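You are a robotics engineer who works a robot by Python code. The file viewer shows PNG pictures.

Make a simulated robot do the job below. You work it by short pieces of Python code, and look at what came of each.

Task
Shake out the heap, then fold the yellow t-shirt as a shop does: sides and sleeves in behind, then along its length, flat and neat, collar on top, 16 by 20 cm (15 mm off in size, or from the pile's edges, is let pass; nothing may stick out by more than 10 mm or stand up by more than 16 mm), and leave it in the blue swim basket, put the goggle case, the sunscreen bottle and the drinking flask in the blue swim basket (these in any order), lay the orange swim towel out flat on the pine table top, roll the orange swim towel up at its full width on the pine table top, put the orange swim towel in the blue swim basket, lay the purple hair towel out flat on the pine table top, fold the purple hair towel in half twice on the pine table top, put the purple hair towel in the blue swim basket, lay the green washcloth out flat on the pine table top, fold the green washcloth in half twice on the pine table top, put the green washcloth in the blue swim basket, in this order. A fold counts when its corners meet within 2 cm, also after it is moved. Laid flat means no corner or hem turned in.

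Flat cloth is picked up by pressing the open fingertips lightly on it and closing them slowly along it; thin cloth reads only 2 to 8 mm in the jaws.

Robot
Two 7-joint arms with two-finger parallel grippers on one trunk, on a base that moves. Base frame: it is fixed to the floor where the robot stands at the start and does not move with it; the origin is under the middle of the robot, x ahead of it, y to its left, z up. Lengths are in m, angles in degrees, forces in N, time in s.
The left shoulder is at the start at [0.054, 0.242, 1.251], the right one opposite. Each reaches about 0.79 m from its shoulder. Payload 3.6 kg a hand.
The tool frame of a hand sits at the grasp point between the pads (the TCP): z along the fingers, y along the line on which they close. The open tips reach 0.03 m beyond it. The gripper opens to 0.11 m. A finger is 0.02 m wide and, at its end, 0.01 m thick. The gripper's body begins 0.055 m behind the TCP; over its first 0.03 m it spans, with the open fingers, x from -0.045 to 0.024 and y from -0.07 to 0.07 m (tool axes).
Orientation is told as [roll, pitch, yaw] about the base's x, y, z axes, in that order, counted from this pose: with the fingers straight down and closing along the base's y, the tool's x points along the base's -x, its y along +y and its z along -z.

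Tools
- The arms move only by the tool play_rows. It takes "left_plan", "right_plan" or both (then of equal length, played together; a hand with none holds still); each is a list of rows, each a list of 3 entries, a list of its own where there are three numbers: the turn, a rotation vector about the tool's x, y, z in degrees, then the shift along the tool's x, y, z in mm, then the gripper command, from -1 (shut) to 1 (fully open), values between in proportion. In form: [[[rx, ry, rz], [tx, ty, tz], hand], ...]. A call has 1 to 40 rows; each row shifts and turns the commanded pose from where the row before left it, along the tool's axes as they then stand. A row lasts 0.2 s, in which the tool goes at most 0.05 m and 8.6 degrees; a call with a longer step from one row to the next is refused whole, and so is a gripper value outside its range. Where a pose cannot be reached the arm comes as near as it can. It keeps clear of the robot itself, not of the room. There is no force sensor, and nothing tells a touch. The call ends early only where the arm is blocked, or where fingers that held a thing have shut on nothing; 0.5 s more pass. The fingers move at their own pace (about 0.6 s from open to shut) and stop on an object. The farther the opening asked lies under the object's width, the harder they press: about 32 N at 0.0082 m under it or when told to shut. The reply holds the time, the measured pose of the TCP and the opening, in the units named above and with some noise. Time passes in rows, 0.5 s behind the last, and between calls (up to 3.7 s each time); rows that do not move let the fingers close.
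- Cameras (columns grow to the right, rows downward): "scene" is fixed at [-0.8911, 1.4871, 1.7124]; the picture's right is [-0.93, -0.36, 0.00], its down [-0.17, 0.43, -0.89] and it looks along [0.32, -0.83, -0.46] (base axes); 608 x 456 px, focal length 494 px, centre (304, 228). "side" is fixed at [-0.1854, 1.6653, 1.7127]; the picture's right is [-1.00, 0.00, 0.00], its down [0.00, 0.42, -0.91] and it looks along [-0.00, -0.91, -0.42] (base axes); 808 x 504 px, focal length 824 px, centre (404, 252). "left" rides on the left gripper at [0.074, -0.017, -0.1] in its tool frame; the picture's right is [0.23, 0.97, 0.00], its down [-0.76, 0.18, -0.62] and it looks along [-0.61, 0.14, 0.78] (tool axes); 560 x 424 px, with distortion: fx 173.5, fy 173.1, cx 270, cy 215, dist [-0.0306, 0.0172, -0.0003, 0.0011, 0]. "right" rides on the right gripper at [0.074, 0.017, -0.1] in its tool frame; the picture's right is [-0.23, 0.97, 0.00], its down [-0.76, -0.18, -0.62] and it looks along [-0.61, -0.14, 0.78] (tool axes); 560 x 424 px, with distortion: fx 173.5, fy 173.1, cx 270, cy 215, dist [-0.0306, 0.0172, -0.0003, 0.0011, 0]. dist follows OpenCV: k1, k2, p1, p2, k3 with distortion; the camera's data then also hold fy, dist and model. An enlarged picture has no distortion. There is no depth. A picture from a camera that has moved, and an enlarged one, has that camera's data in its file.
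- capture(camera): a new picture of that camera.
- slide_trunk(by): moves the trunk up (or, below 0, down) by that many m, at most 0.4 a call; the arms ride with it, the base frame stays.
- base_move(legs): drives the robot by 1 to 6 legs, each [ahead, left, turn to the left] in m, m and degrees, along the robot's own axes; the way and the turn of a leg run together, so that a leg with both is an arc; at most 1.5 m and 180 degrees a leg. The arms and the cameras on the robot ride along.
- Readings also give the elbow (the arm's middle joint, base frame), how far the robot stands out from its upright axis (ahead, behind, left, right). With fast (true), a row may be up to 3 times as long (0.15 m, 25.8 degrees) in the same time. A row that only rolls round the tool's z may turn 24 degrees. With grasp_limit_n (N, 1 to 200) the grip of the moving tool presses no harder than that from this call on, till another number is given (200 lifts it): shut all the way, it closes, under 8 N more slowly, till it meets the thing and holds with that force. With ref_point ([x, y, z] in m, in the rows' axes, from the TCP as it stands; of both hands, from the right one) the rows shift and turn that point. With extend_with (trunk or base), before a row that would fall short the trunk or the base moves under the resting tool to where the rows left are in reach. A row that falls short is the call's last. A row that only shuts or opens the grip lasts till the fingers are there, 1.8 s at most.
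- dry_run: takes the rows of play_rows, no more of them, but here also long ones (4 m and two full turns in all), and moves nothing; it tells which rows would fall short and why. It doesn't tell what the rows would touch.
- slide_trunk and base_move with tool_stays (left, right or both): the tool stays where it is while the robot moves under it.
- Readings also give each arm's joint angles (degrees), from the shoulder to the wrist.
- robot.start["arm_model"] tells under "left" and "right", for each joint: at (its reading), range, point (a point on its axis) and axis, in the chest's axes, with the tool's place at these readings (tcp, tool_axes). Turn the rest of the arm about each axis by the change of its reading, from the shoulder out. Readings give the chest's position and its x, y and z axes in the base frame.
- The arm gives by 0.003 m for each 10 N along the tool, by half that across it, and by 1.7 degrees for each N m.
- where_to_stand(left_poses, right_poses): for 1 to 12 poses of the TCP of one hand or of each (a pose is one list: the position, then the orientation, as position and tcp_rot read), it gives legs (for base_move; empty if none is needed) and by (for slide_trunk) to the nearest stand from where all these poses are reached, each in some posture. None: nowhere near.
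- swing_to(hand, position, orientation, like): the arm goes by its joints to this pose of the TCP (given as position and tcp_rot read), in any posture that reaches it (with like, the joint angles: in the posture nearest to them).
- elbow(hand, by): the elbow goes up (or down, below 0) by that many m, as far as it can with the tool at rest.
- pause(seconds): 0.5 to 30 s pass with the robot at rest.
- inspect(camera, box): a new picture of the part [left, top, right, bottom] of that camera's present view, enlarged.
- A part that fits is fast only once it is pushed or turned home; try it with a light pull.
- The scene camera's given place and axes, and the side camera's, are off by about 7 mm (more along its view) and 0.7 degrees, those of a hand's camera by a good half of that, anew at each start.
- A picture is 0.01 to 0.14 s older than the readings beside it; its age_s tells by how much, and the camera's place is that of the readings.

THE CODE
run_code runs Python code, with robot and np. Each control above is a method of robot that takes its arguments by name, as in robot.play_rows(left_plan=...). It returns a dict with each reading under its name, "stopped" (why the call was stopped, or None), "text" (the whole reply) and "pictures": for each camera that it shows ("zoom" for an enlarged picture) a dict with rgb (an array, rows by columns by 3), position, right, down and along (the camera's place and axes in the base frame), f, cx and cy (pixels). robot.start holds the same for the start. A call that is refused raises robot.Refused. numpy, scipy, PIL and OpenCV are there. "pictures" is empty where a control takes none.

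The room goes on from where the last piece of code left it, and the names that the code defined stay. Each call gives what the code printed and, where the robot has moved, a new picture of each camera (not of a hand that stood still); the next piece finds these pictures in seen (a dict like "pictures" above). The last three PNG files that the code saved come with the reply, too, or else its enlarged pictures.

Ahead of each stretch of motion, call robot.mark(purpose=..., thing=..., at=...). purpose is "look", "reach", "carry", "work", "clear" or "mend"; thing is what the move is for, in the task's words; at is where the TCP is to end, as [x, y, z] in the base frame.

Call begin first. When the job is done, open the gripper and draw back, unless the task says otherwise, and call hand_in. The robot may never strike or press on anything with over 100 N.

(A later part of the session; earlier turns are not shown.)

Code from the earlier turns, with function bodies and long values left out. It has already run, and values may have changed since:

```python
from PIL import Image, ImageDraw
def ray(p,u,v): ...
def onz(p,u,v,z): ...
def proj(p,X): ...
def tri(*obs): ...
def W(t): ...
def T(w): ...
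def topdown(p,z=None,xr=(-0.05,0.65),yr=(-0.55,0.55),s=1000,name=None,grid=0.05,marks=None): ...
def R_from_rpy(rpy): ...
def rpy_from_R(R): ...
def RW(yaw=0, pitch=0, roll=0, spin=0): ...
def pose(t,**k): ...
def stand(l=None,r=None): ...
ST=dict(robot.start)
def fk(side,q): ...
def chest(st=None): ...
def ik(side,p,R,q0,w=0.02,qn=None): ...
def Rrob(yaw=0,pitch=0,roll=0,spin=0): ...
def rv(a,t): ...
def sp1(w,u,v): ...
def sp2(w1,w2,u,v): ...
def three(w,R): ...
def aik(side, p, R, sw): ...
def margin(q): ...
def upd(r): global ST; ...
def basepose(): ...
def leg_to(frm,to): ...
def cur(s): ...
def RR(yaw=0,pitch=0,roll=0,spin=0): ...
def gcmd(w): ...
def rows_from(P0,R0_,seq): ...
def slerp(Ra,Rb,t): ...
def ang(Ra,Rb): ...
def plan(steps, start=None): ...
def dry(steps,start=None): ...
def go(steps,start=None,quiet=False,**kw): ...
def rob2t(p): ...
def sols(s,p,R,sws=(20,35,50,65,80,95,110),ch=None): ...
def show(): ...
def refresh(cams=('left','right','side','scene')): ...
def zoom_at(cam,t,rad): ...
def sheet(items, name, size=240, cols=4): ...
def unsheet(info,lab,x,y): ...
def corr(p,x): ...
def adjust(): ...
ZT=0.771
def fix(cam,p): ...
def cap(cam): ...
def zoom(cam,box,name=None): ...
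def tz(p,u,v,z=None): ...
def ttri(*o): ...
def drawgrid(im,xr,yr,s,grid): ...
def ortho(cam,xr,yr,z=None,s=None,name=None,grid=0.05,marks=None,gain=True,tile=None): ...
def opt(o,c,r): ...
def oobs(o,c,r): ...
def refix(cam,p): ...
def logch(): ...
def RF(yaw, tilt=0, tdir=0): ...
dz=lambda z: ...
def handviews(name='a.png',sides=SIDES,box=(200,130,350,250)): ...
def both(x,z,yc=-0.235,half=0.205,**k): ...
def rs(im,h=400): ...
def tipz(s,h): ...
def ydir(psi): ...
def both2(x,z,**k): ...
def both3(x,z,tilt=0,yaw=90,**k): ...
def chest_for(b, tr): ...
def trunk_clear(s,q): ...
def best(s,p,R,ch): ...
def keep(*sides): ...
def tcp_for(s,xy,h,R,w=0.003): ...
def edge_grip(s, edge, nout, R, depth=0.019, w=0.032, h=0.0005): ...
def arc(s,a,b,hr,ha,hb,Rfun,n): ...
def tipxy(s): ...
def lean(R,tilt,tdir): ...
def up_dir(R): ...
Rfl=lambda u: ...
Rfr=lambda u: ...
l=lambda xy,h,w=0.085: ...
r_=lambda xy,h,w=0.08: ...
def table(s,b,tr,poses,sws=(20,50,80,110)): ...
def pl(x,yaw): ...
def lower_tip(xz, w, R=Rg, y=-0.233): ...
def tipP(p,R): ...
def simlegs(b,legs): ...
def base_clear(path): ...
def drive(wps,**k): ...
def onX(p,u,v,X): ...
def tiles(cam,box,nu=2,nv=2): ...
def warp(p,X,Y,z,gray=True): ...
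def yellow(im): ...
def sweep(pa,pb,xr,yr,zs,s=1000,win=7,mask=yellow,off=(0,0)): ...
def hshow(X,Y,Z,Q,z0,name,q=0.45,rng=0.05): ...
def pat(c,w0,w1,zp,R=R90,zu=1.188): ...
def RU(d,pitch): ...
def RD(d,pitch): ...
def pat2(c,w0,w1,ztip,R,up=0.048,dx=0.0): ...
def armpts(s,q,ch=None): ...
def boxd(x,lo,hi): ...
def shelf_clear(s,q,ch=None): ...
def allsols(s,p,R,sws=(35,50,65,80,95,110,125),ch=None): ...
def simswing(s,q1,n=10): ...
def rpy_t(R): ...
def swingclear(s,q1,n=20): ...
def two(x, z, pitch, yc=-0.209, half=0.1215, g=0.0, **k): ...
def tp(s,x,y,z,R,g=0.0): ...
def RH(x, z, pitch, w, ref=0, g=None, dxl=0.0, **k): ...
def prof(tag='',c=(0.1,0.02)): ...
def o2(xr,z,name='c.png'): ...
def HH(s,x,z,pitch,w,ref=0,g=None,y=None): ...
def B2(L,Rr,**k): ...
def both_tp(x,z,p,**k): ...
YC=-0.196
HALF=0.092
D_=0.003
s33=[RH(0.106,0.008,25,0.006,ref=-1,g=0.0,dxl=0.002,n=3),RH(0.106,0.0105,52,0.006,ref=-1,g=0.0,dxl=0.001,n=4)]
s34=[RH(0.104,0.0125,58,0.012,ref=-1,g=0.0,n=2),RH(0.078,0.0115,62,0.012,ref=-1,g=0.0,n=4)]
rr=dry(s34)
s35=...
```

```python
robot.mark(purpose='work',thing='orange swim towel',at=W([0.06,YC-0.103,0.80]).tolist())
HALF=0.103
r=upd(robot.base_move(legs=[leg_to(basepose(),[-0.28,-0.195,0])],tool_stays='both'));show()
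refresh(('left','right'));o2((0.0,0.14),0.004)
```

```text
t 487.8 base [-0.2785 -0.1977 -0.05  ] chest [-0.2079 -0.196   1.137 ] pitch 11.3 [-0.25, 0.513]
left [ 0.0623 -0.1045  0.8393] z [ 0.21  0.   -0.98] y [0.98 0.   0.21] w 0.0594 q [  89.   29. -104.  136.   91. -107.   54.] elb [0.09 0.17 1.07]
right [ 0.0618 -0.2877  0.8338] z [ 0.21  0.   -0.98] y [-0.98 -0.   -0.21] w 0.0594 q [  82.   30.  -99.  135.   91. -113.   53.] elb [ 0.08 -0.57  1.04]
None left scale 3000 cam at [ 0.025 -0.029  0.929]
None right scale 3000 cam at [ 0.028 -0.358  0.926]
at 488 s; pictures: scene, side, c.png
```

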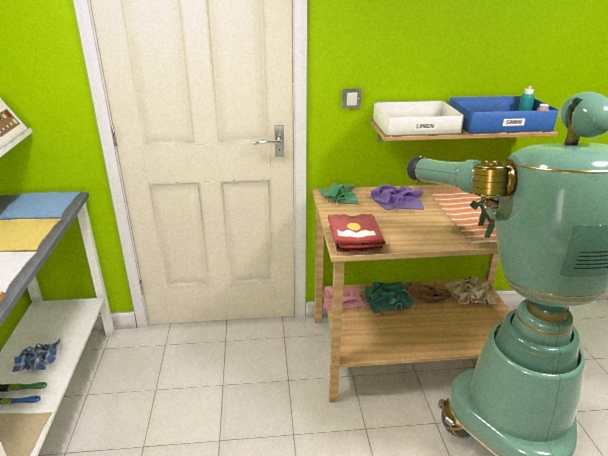

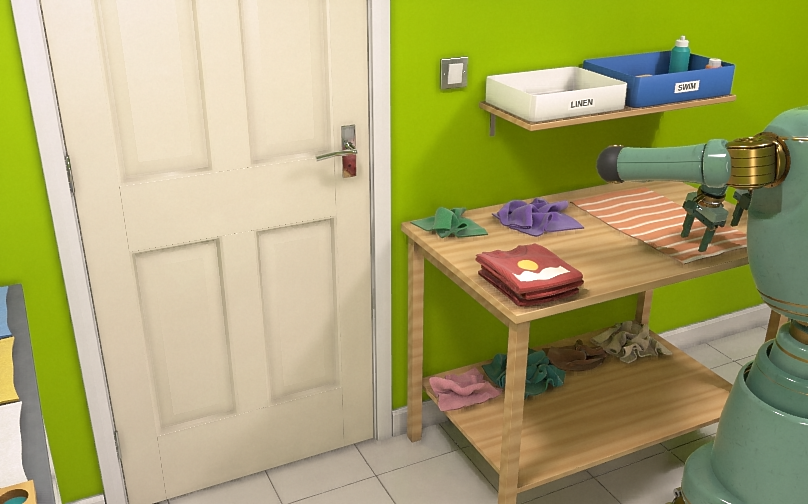

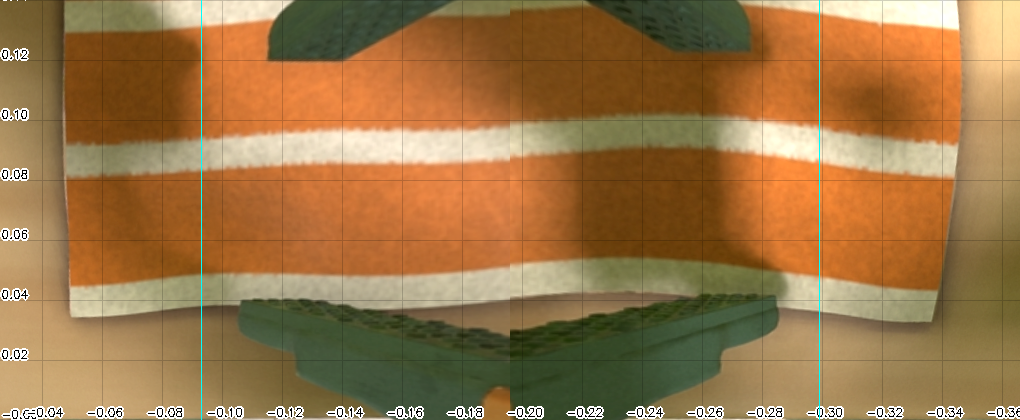

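```python
go([RH(0.073,0.018,0,0.048,ref=1,n=2),RH(0.073,0.0008,0,0.048,ref=1,v=0.009)])
go([RH(0.073,0.0008,0,0.005,ref=1,g=0.0,n=7,slow=True),RH(0.073,0.003,0,0.005,ref=1,g=0.0,n=2)],start=keep())
if min(ST['left_gripper_width'],ST['right_gripper_width'])>0.002:
    go([RH(0.078,0.02,-10,0.005,ref=1,g=0.0,n=2),RH(0.095,0.028,-24,0.005,ref=1,g=0.0,n=2),RH(0.111,0.022,-35,0.005,ref=1,g=0.0,n=2),RH(0.117,0.016,-38,0.005,ref=1,g=0.0,n=1)],start=keep())
    ps=prof(c=(0.1,0.02));Image.open('b.png').save('d.png')
    go([RH(0.117,0.015,-38,0.036,ref=1,n=4,slow=True),RH(0.152,0.013,-32,0.036,ref=1,n=3),RH(0.150,0.035,-12,0.05,ref=1,n=3)],start=keep())
ps=prof(c=(0.1,0.015));o2((0.04,0.2),0.008)
```

```text
left err mm [ 0.  -0.3  1.5] deg 0.2 w 0.0475
right err mm [-0.2 -0.3  2. ] deg 0.3 w 0.0475
left err mm [ 0.  -0.3 -0.2] deg 0.3 w 0.0043
right err mm [0.2 0.5 0.4] deg 0.2 w 0.0043
left err mm [-0.2  0.1  0.8] deg 0.4 w 0.004
right err mm [-0.7  0.1  0.8] deg 0.2 w 0.0043
left err mm [1.2 0.  0.1] deg 0.2 w 0.05
right err mm [1.2 0.2 0.1] deg 0.3 w 0.05
None left scale 3000 cam at [ 0.137 -0.017  0.94 ]
None right scale 3000 cam at [ 0.138 -0.369  0.937]
at 496 s; pictures: scene, right, left, side, a.png, b.png, c.png
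```

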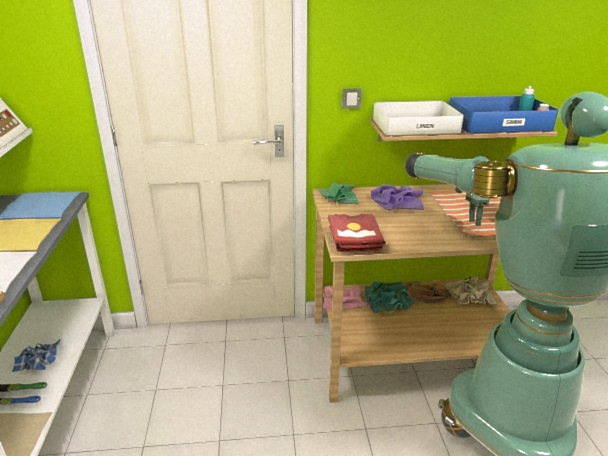

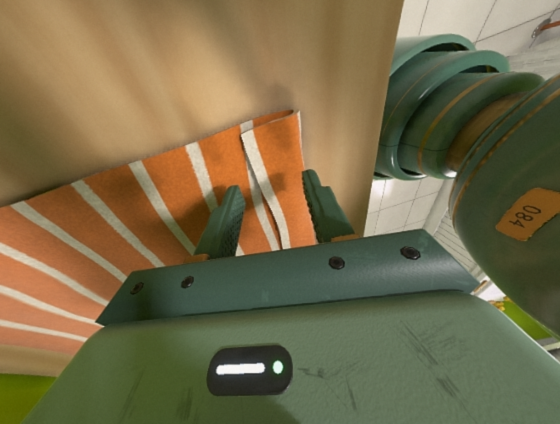

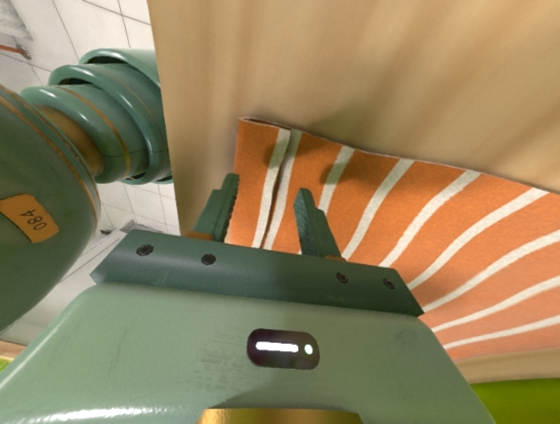

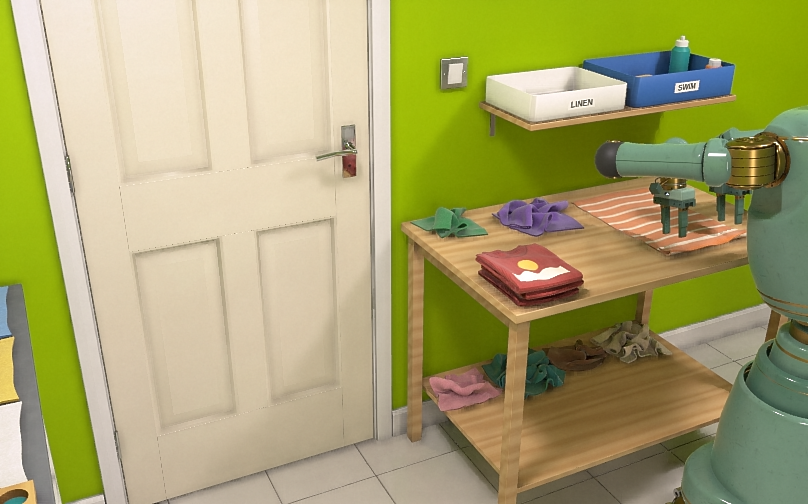

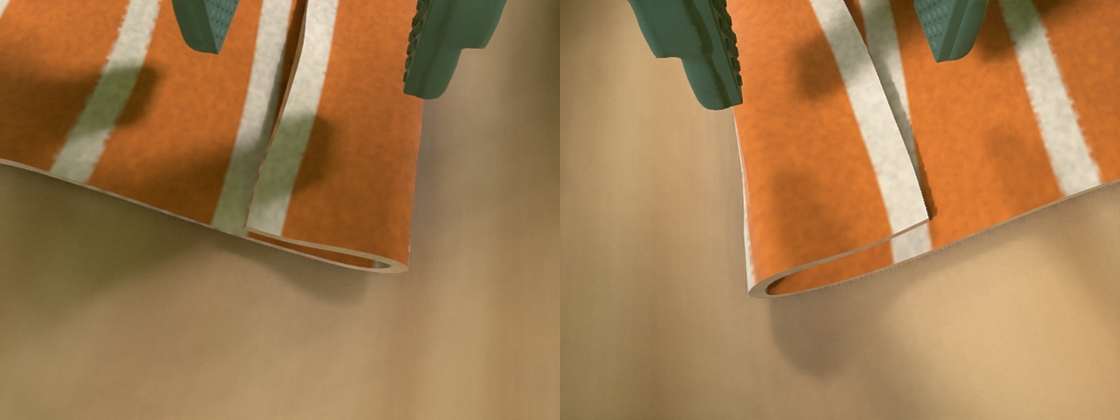

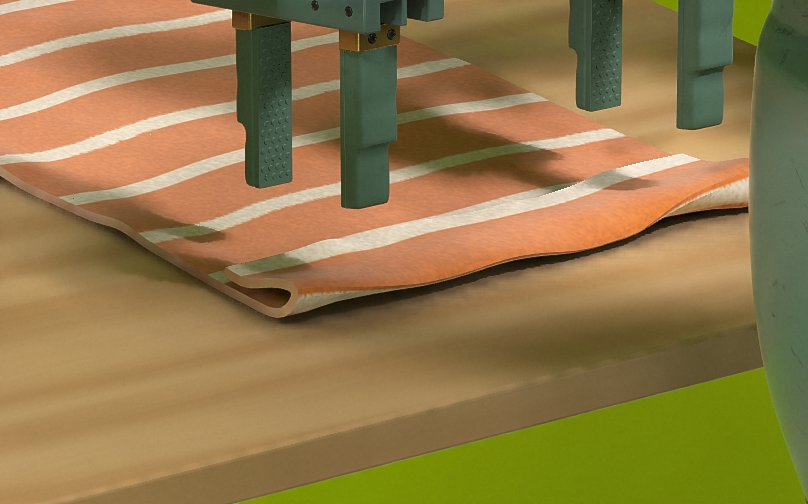

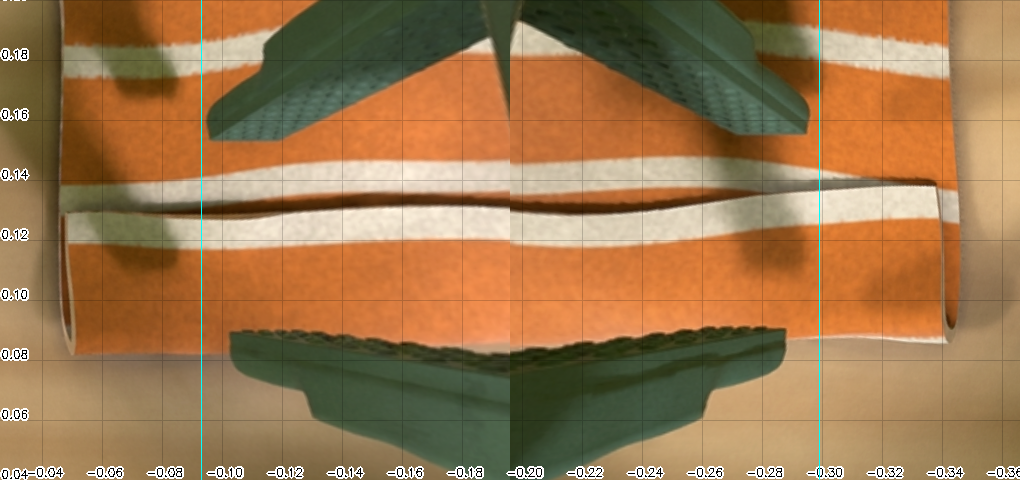

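```python
D_=-0.0025
go([RH(0.112,0.024,5,0.037,ref=1,dxl=D_,n=3),RH(0.112,0.0035,5,0.037,ref=1,dxl=D_,v=0.011)])
go([RH(0.112,0.0035,3,0.008,ref=1,g=0.0,dxl=D_,n=6,slow=True),RH(0.112,0.006,0,0.008,ref=1,g=0.0,dxl=D_,n=2)],start=keep())
ps=prof(c=(0.11,0.015));Image.open('b.png').save('c.png')
if min(ST['left_gripper_width'],ST['right_gripper_width'])>0.002:
    go([RH(0.116,0.026,-12,0.008,ref=1,g=0.0,dxl=D_,n=2),RH(0.138,0.038,-26,0.008,ref=1,g=0.0,dxl=D_,n=2),RH(0.160,0.034,-36,0.008,ref=1,g=0.0,dxl=D_,n=2)],start=keep())
    ps=prof(c=(0.14,0.02))
```

```text
left err mm [-1.1  0.3  0.9] deg 0.4 w 0.0371
right err mm [-1.2 -0.1  2. ] deg 0.4 w 0.0371
left err mm [-1.3  0.1  1.1] deg 0.4 w 0.0068
right err mm [-1.1 -0.1  1.4] deg 0.0 w 0.0072
left err mm [-1.2 -0.3  1.2] deg 0.5 w 0.004
right err mm [-1.3  0.3  0.9] deg 0.6 w 0.004
at 501 s; pictures: scene, right, left, side, c.png, a.png, b.png
```

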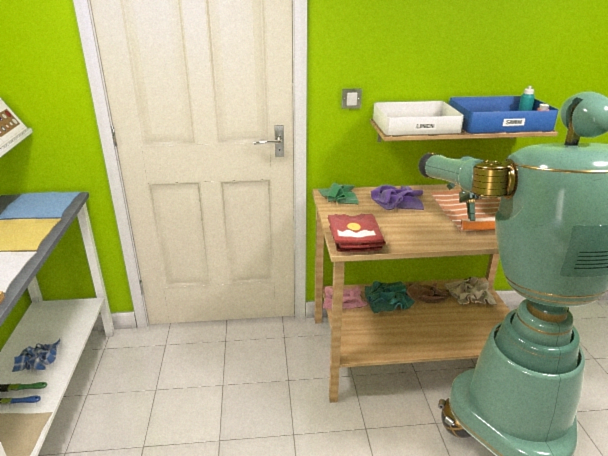

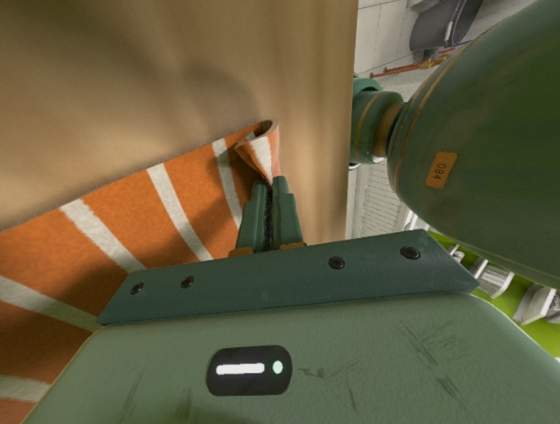

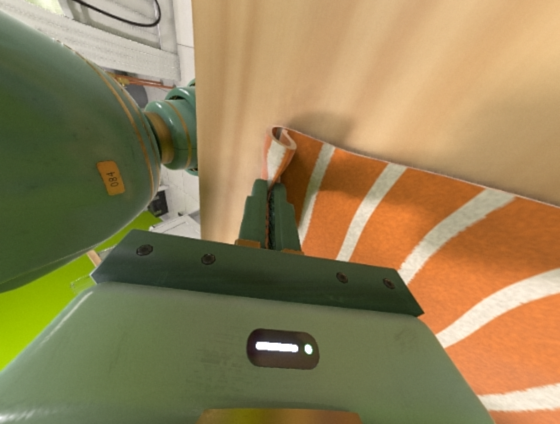

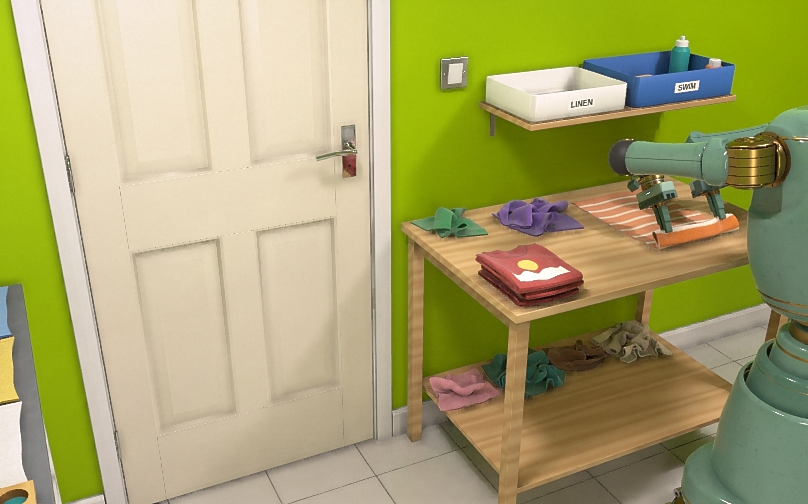

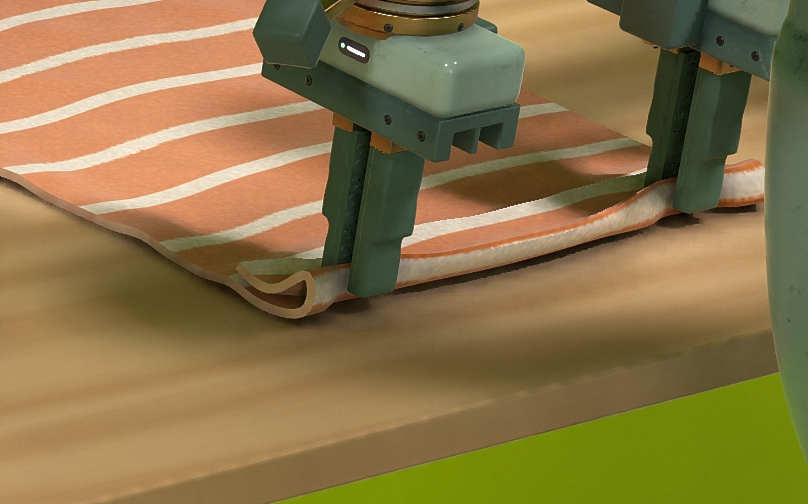

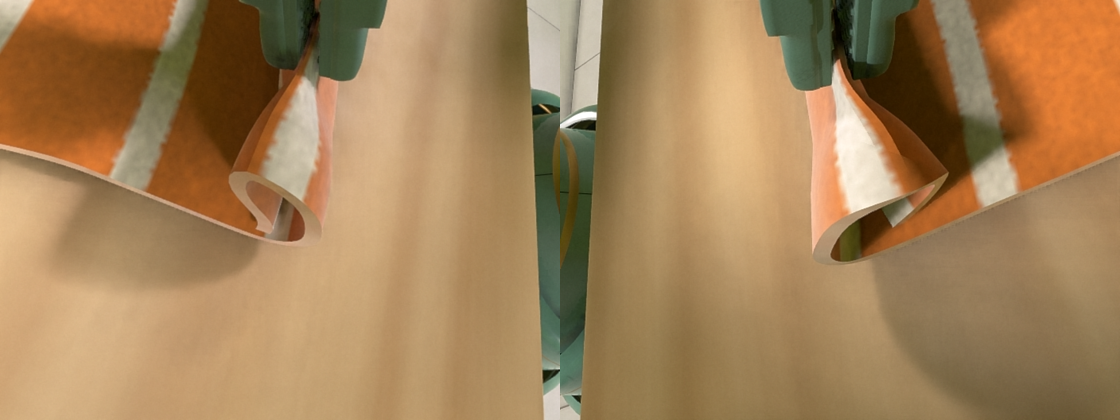

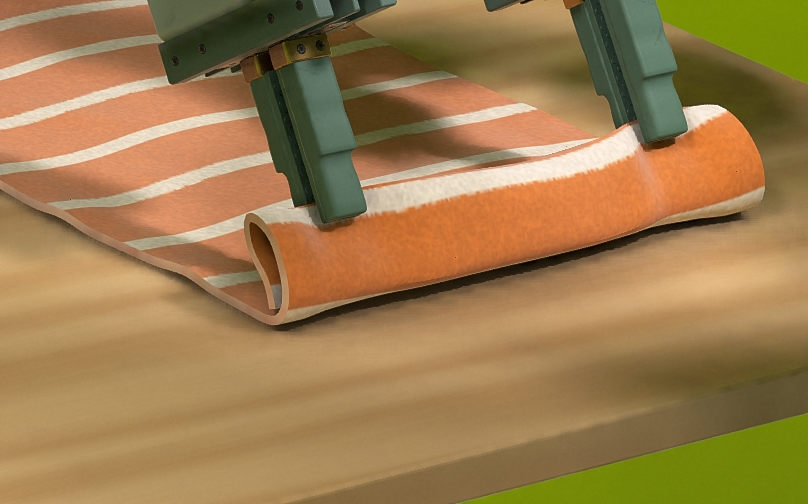

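```python
refresh()
show()
import inspect as _i
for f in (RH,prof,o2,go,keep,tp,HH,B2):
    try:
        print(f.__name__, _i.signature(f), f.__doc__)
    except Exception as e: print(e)
prof(c=(0.15,0.02))
```

```text
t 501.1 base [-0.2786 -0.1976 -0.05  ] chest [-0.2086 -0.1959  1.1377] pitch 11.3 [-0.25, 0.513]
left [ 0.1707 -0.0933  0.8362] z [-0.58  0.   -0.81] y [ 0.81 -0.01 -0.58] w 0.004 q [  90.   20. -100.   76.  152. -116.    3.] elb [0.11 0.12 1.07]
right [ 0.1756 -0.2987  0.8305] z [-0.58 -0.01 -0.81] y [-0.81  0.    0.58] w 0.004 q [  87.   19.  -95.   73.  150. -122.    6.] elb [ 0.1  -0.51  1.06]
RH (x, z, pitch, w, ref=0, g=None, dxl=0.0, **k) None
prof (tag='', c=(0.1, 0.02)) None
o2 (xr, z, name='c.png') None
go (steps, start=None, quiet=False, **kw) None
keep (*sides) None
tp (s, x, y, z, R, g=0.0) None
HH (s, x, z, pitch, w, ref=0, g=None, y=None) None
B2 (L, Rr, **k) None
at 501 s; pictures: a.png, b.png
```

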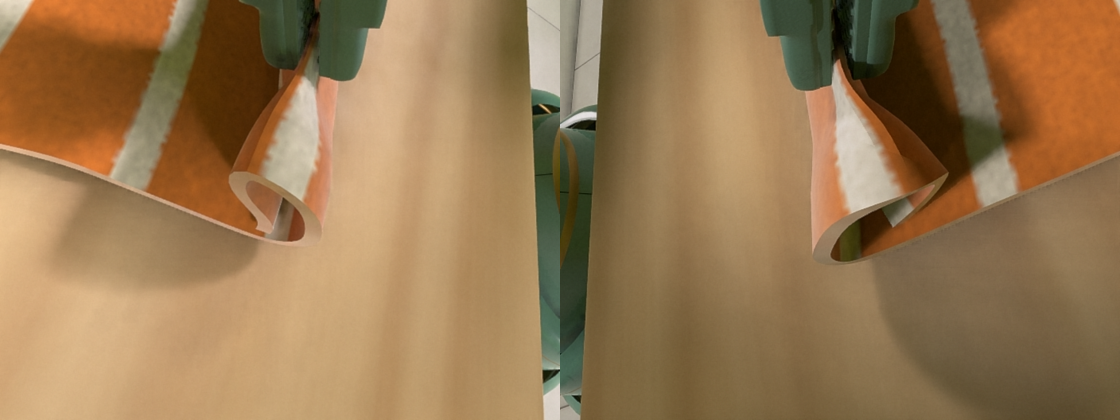

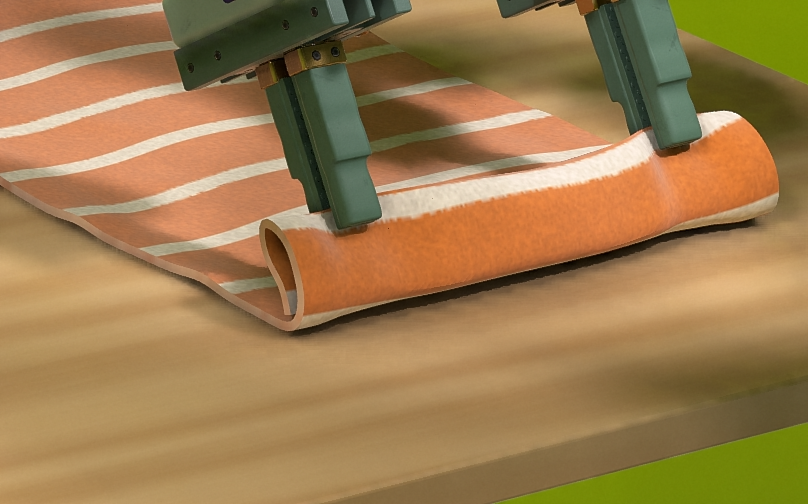

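```python
r=go([RH(0.168,0.025,-39,0.008,ref=1,g=0.0,dxl=-0.0025,n=2),RH(0.175,0.013,-42,0.008,ref=1,g=0.0,dxl=-0.0025,n=3)],start=keep())
prof(c=(0.15,0.02))
```

```text
left err mm [-0.7 -0.   0.5] deg 0.4 w 0.004
right err mm [-1.1 -0.5 -0.1] deg 0.3 w 0.004
at 503 s; pictures: scene, right, left, side, a.png, b.png
```

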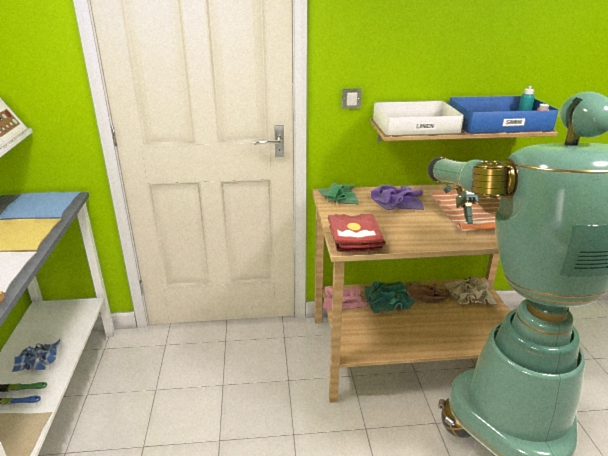

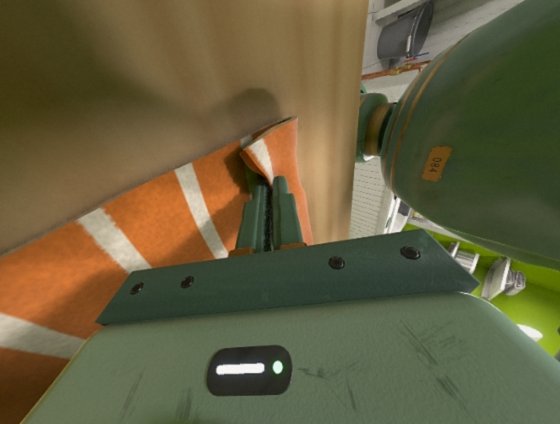

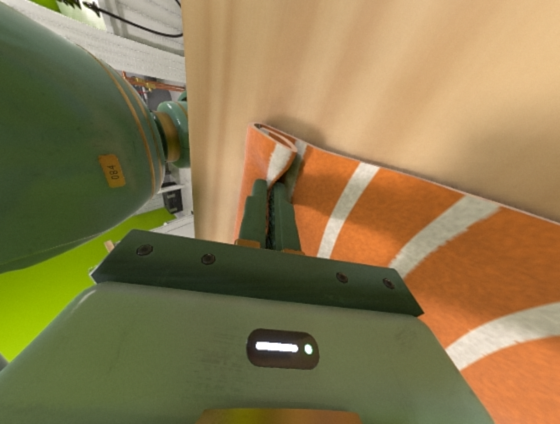

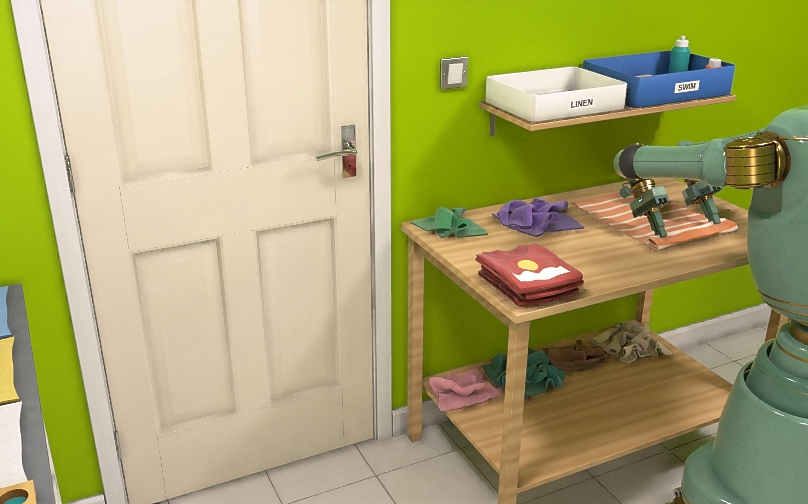

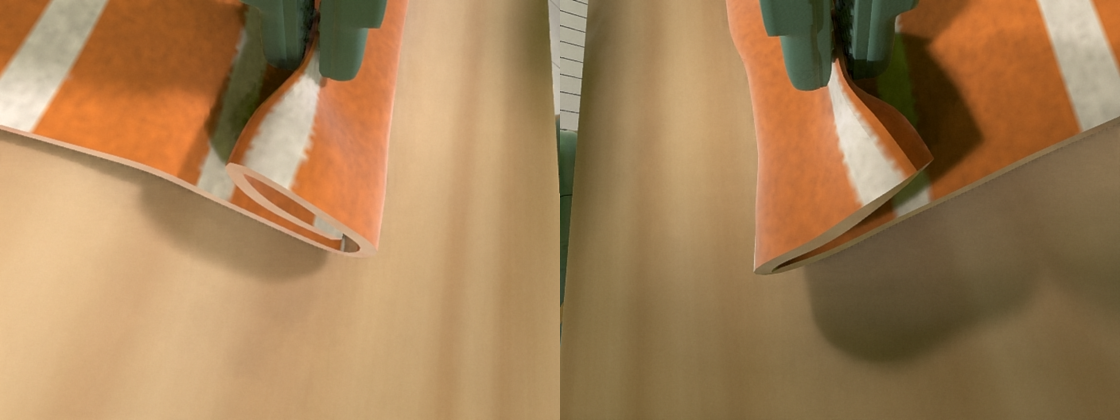

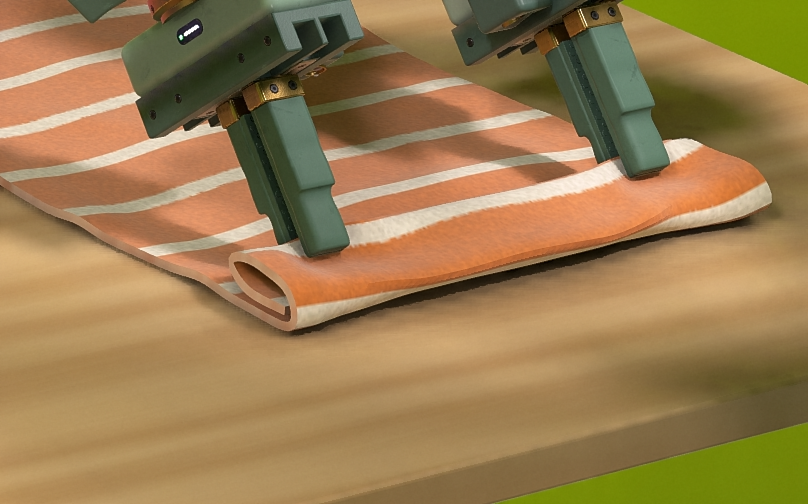

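```python
r=go([RH(0.175,0.013,-42,0.03,ref=1,dxl=-0.0025,n=3),RH(0.190,0.019,-40,0.032,ref=1,dxl=-0.0025,n=2),RH(0.186,0.045,-25,0.036,ref=1,n=2),RH(0.156,0.045,0,0.045,ref=1,n=4)],start=keep())
prof(c=(0.15,0.015)); o2((0.08,0.24),0.012)
```

```text
left err mm [-1.1  0.4  0.4] deg 0.3 w 0.0454
right err mm [-0.5 -0.9  0.3] deg 0.3 w 0.045
None left scale 3000 cam at [ 0.115 -0.017  0.945]
None right scale 3000 cam at [ 0.118 -0.37   0.942]
at 506 s; pictures: scene, right, left, side, a.png, b.png, c.png
```

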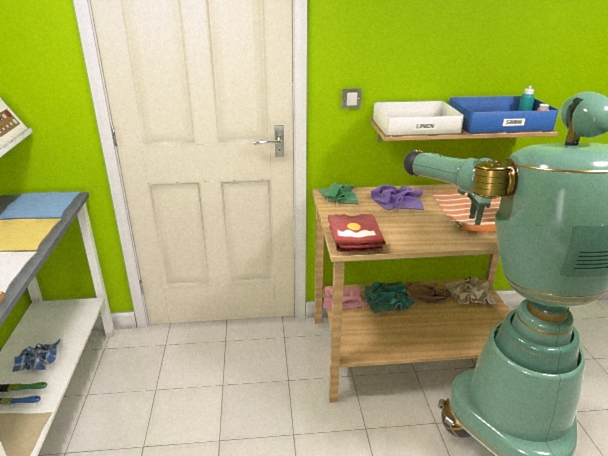

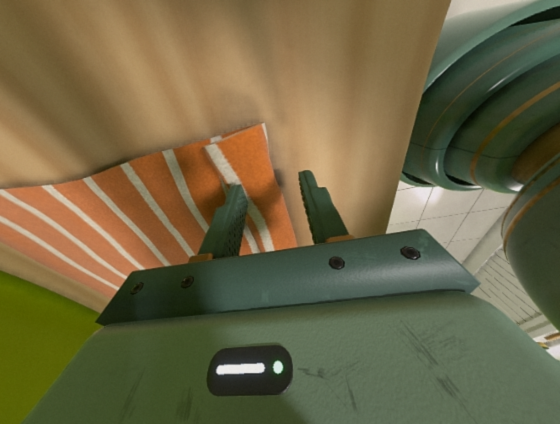

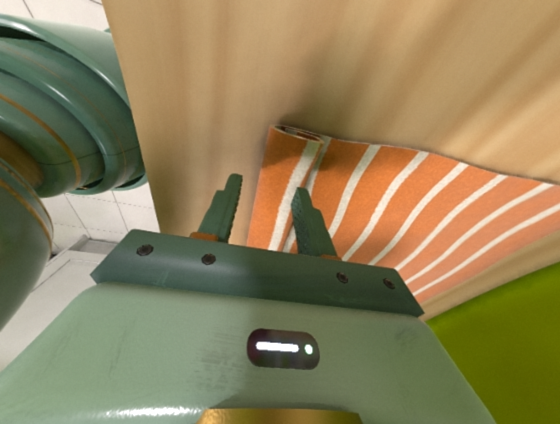

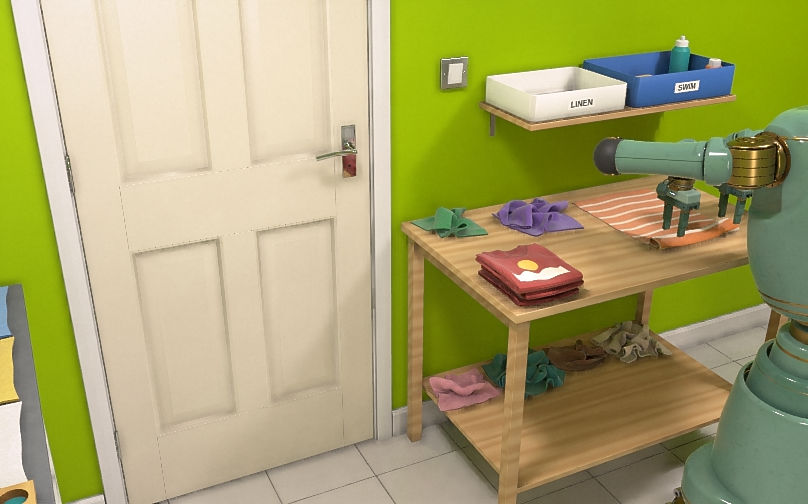

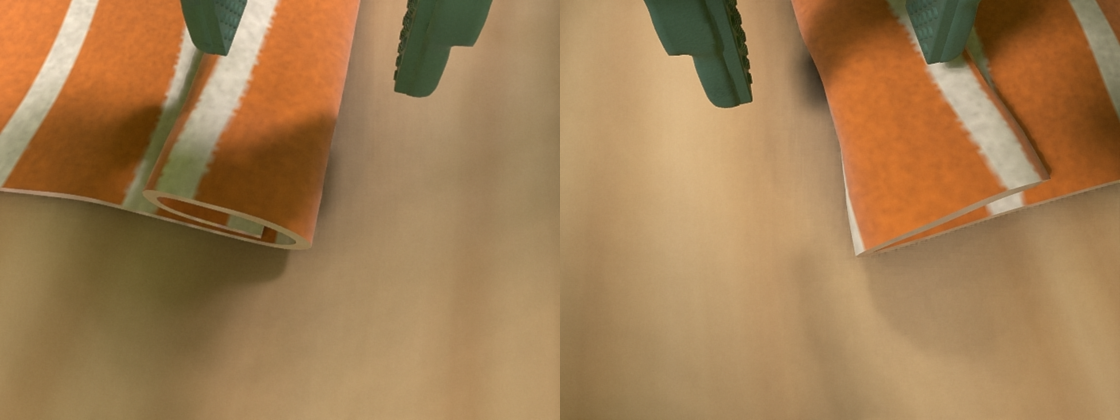

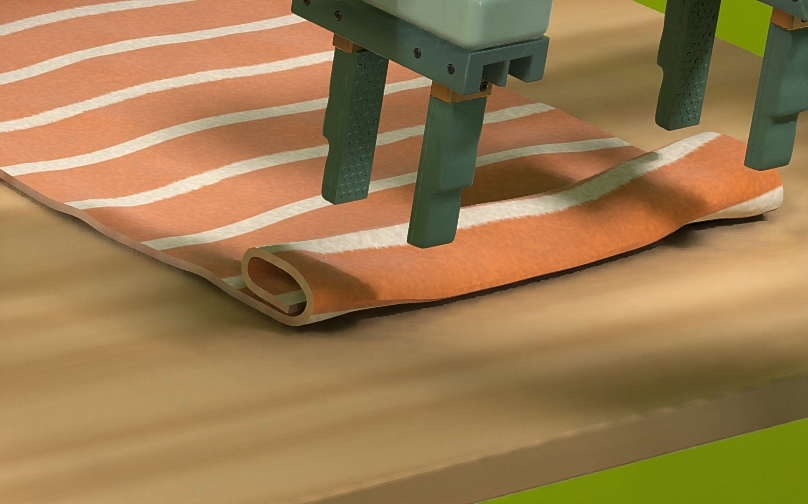

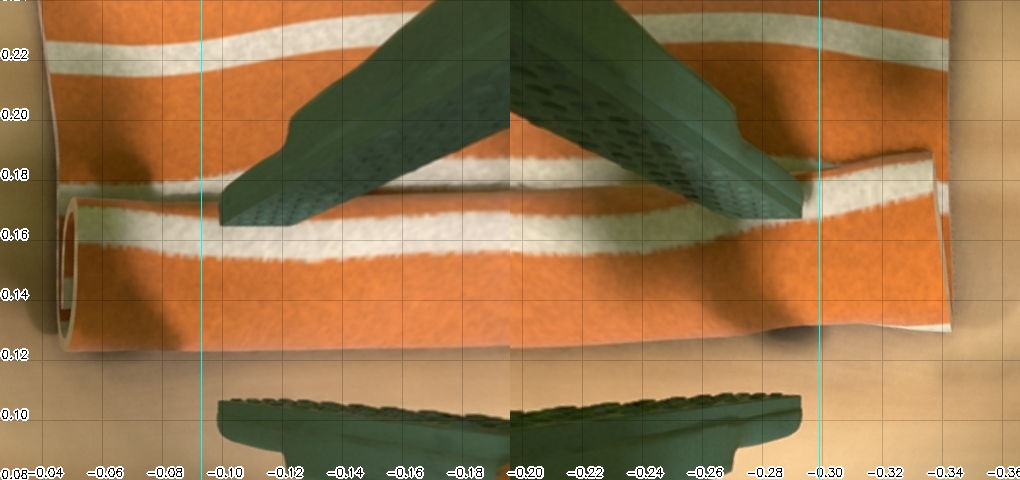

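```python
refresh()
import inspect as _i
from PIL import Image
a=robot.inspect(camera='right',box=[190,100,290,190])['pictures']['zoom']['rgb']
b=robot.inspect(camera='side',box=[690,205,750,250])['pictures']['zoom']['rgb']
c=robot.inspect(camera='left',box=[250,100,350,190])['pictures']['zoom']['rgb']
Image.fromarray(a).save('a.png');Image.fromarray(b).save('b.png');Image.fromarray(c).save('c.png')
```

```text
at 506 s; pictures: a.png, b.png, c.png
```

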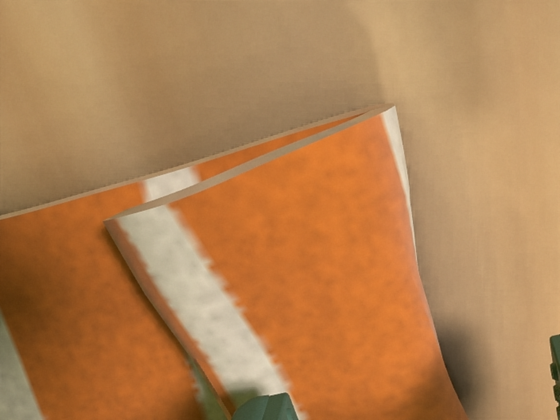

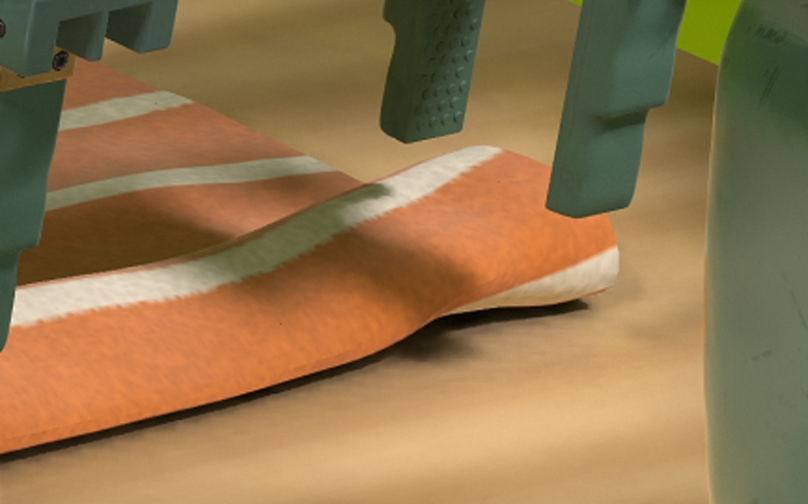

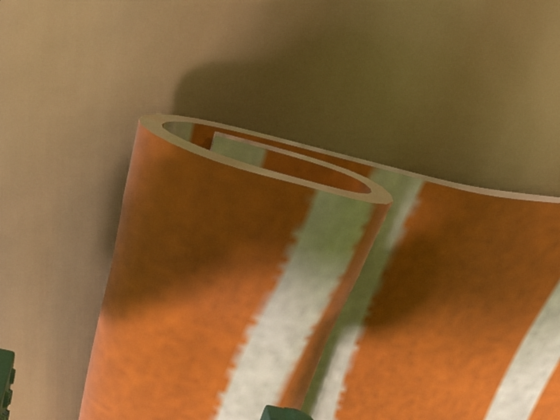

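```python
robot.mark(purpose='work',thing='orange swim towel',at=list(map(float,W([0.15,YC,ZT+0.04]))))
r=go([RH(0.156,0.022,8,0.042,ref=1,dxl=-0.006,n=2),RH(0.156,0.0095,10,0.042,ref=1,dxl=-0.006,n=2),
      RH(0.156,0.006,10,0.008,ref=1,g=0.006,dxl=-0.006,n=7),RH(0.156,0.006,10,0.008,ref=1,g=0.0,dxl=-0.006,n=1)],start=keep())
prof(c=(0.15,0.015))
```

```text
left err mm [-2.3 -0.4  2.3] deg 0.1 w 0.0076
right err mm [-2.7  0.2  2.5] deg 0.3 w 0.0072
at 513 s; pictures: scene, right, left, side, a.png, b.png
```

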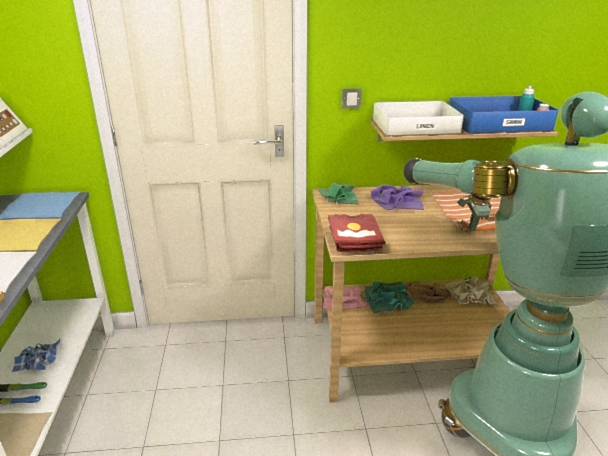

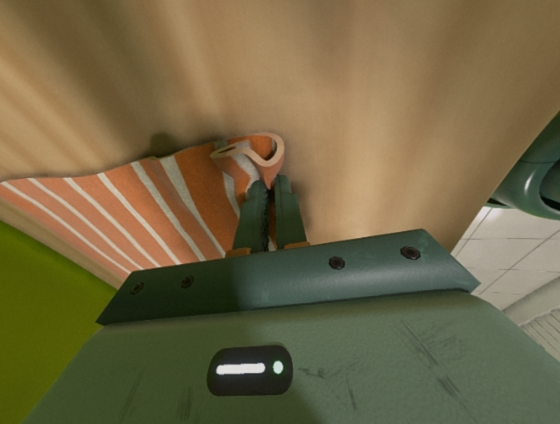

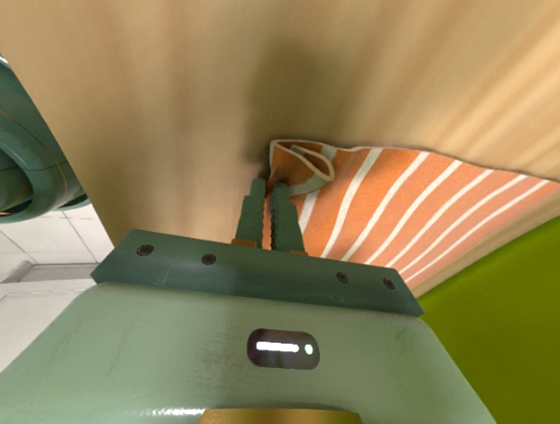

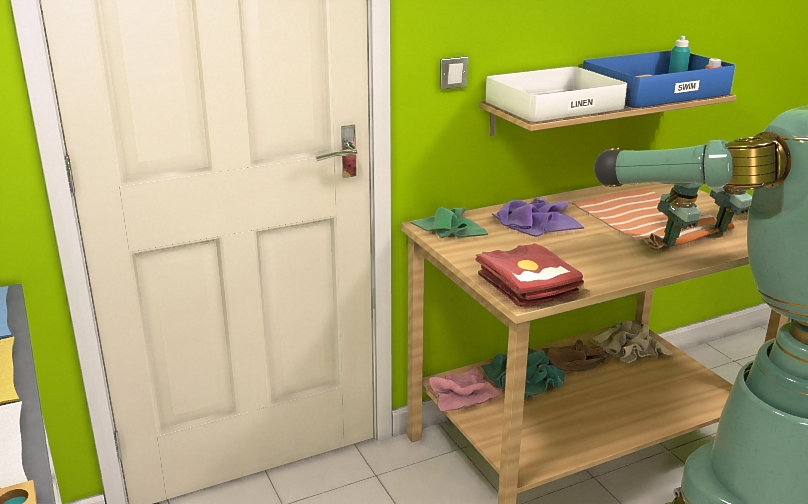

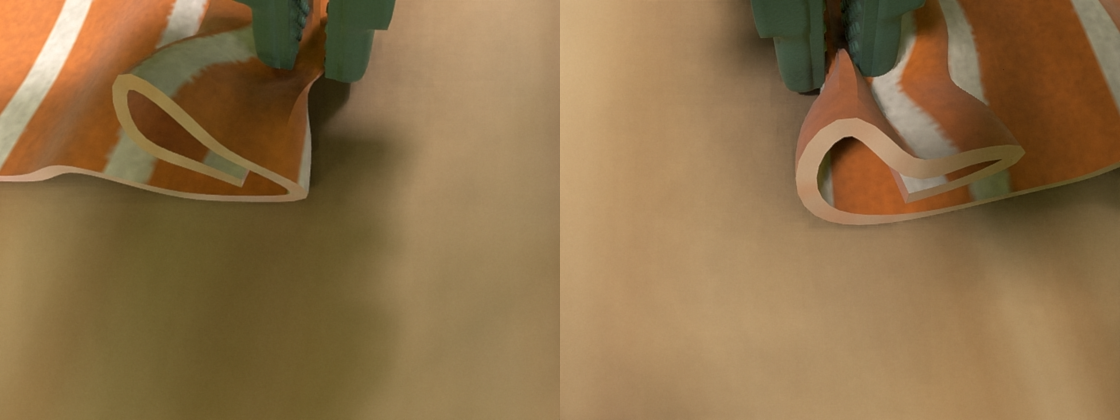

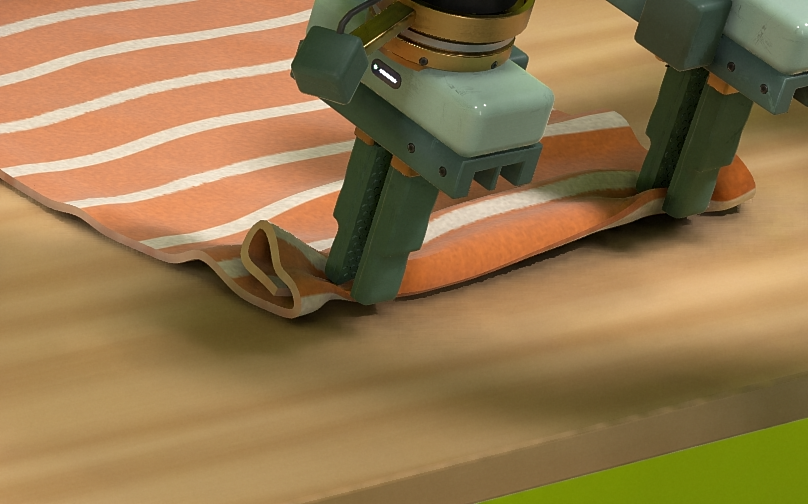

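```python
def A(x,z,p,n=2,w=0.008,dxl=-0.006): return RH(x,z,p,w,ref=1,g=0.0,dxl=dxl,n=n)
r=go([A(0.159,0.022,8),A(0.170,0.036,0),A(0.186,0.044,-12),A(0.203,0.040,-28,n=3)],start=keep())
prof(c=(0.19,0.02))
```

```text
left err mm [-1.  -1.   1.6] deg 0.6 w 0.0036
right err mm [-1.1 -0.1  1.4] deg 0.5 w 0.0043
at 516 s; pictures: scene, right, left, side, a.png, b.png
```

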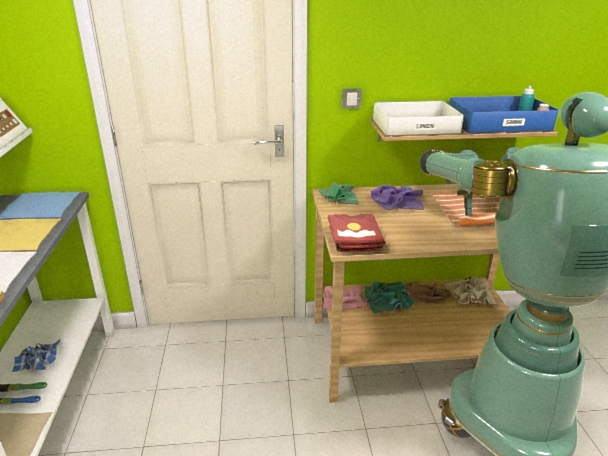

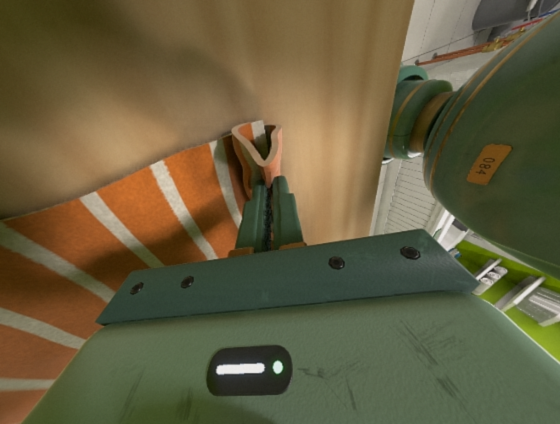

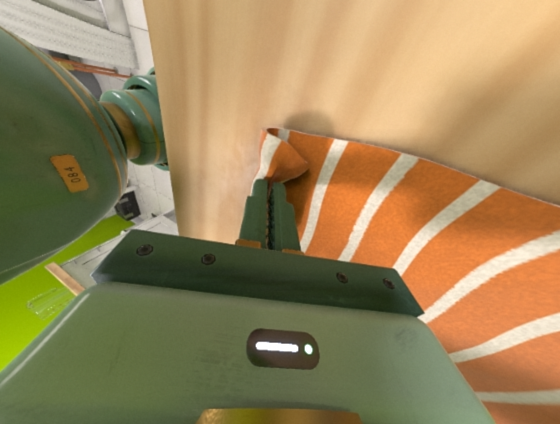

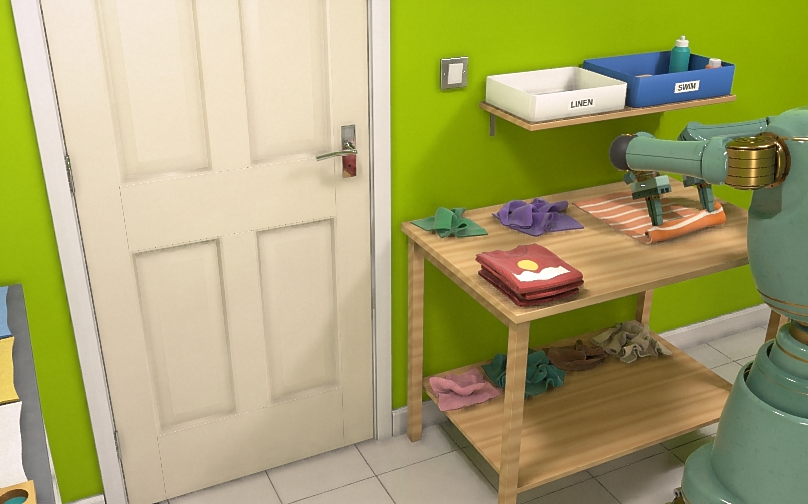

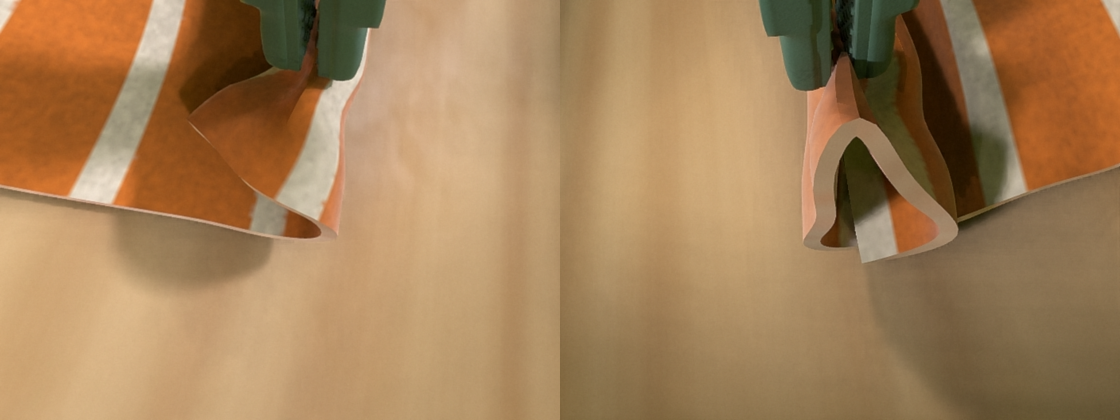

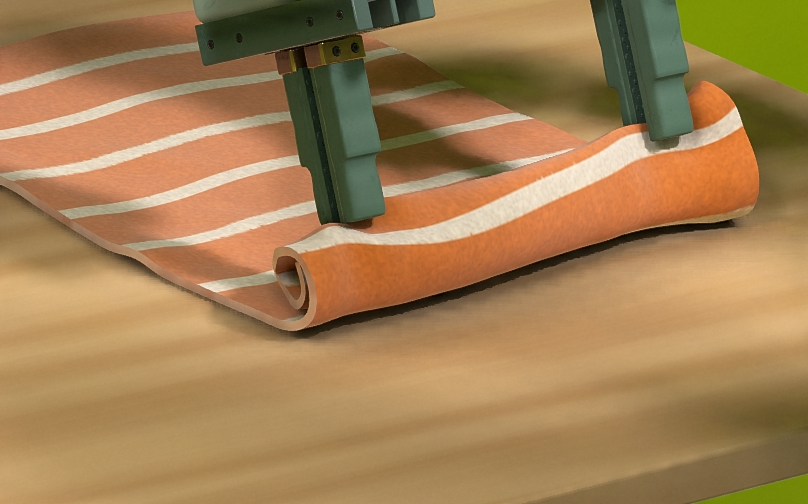

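```python
o2((0.13,0.29),0.006)
a=robot.inspect(camera='right',box=[195,105,305,215])['pictures']['zoom']['rgb']
b=robot.inspect(camera='side',box=[635,195,735,255])['pictures']['zoom']['rgb']
Image.fromarray(a).save('a.png');Image.fromarray(b).save('b.png')
```

```text
None left scale 3000 cam at [ 0.237 -0.017  0.936]
None right scale 3000 cam at [ 0.25  -0.369  0.933]
at 516 s; pictures: c.png, a.png, b.png
```

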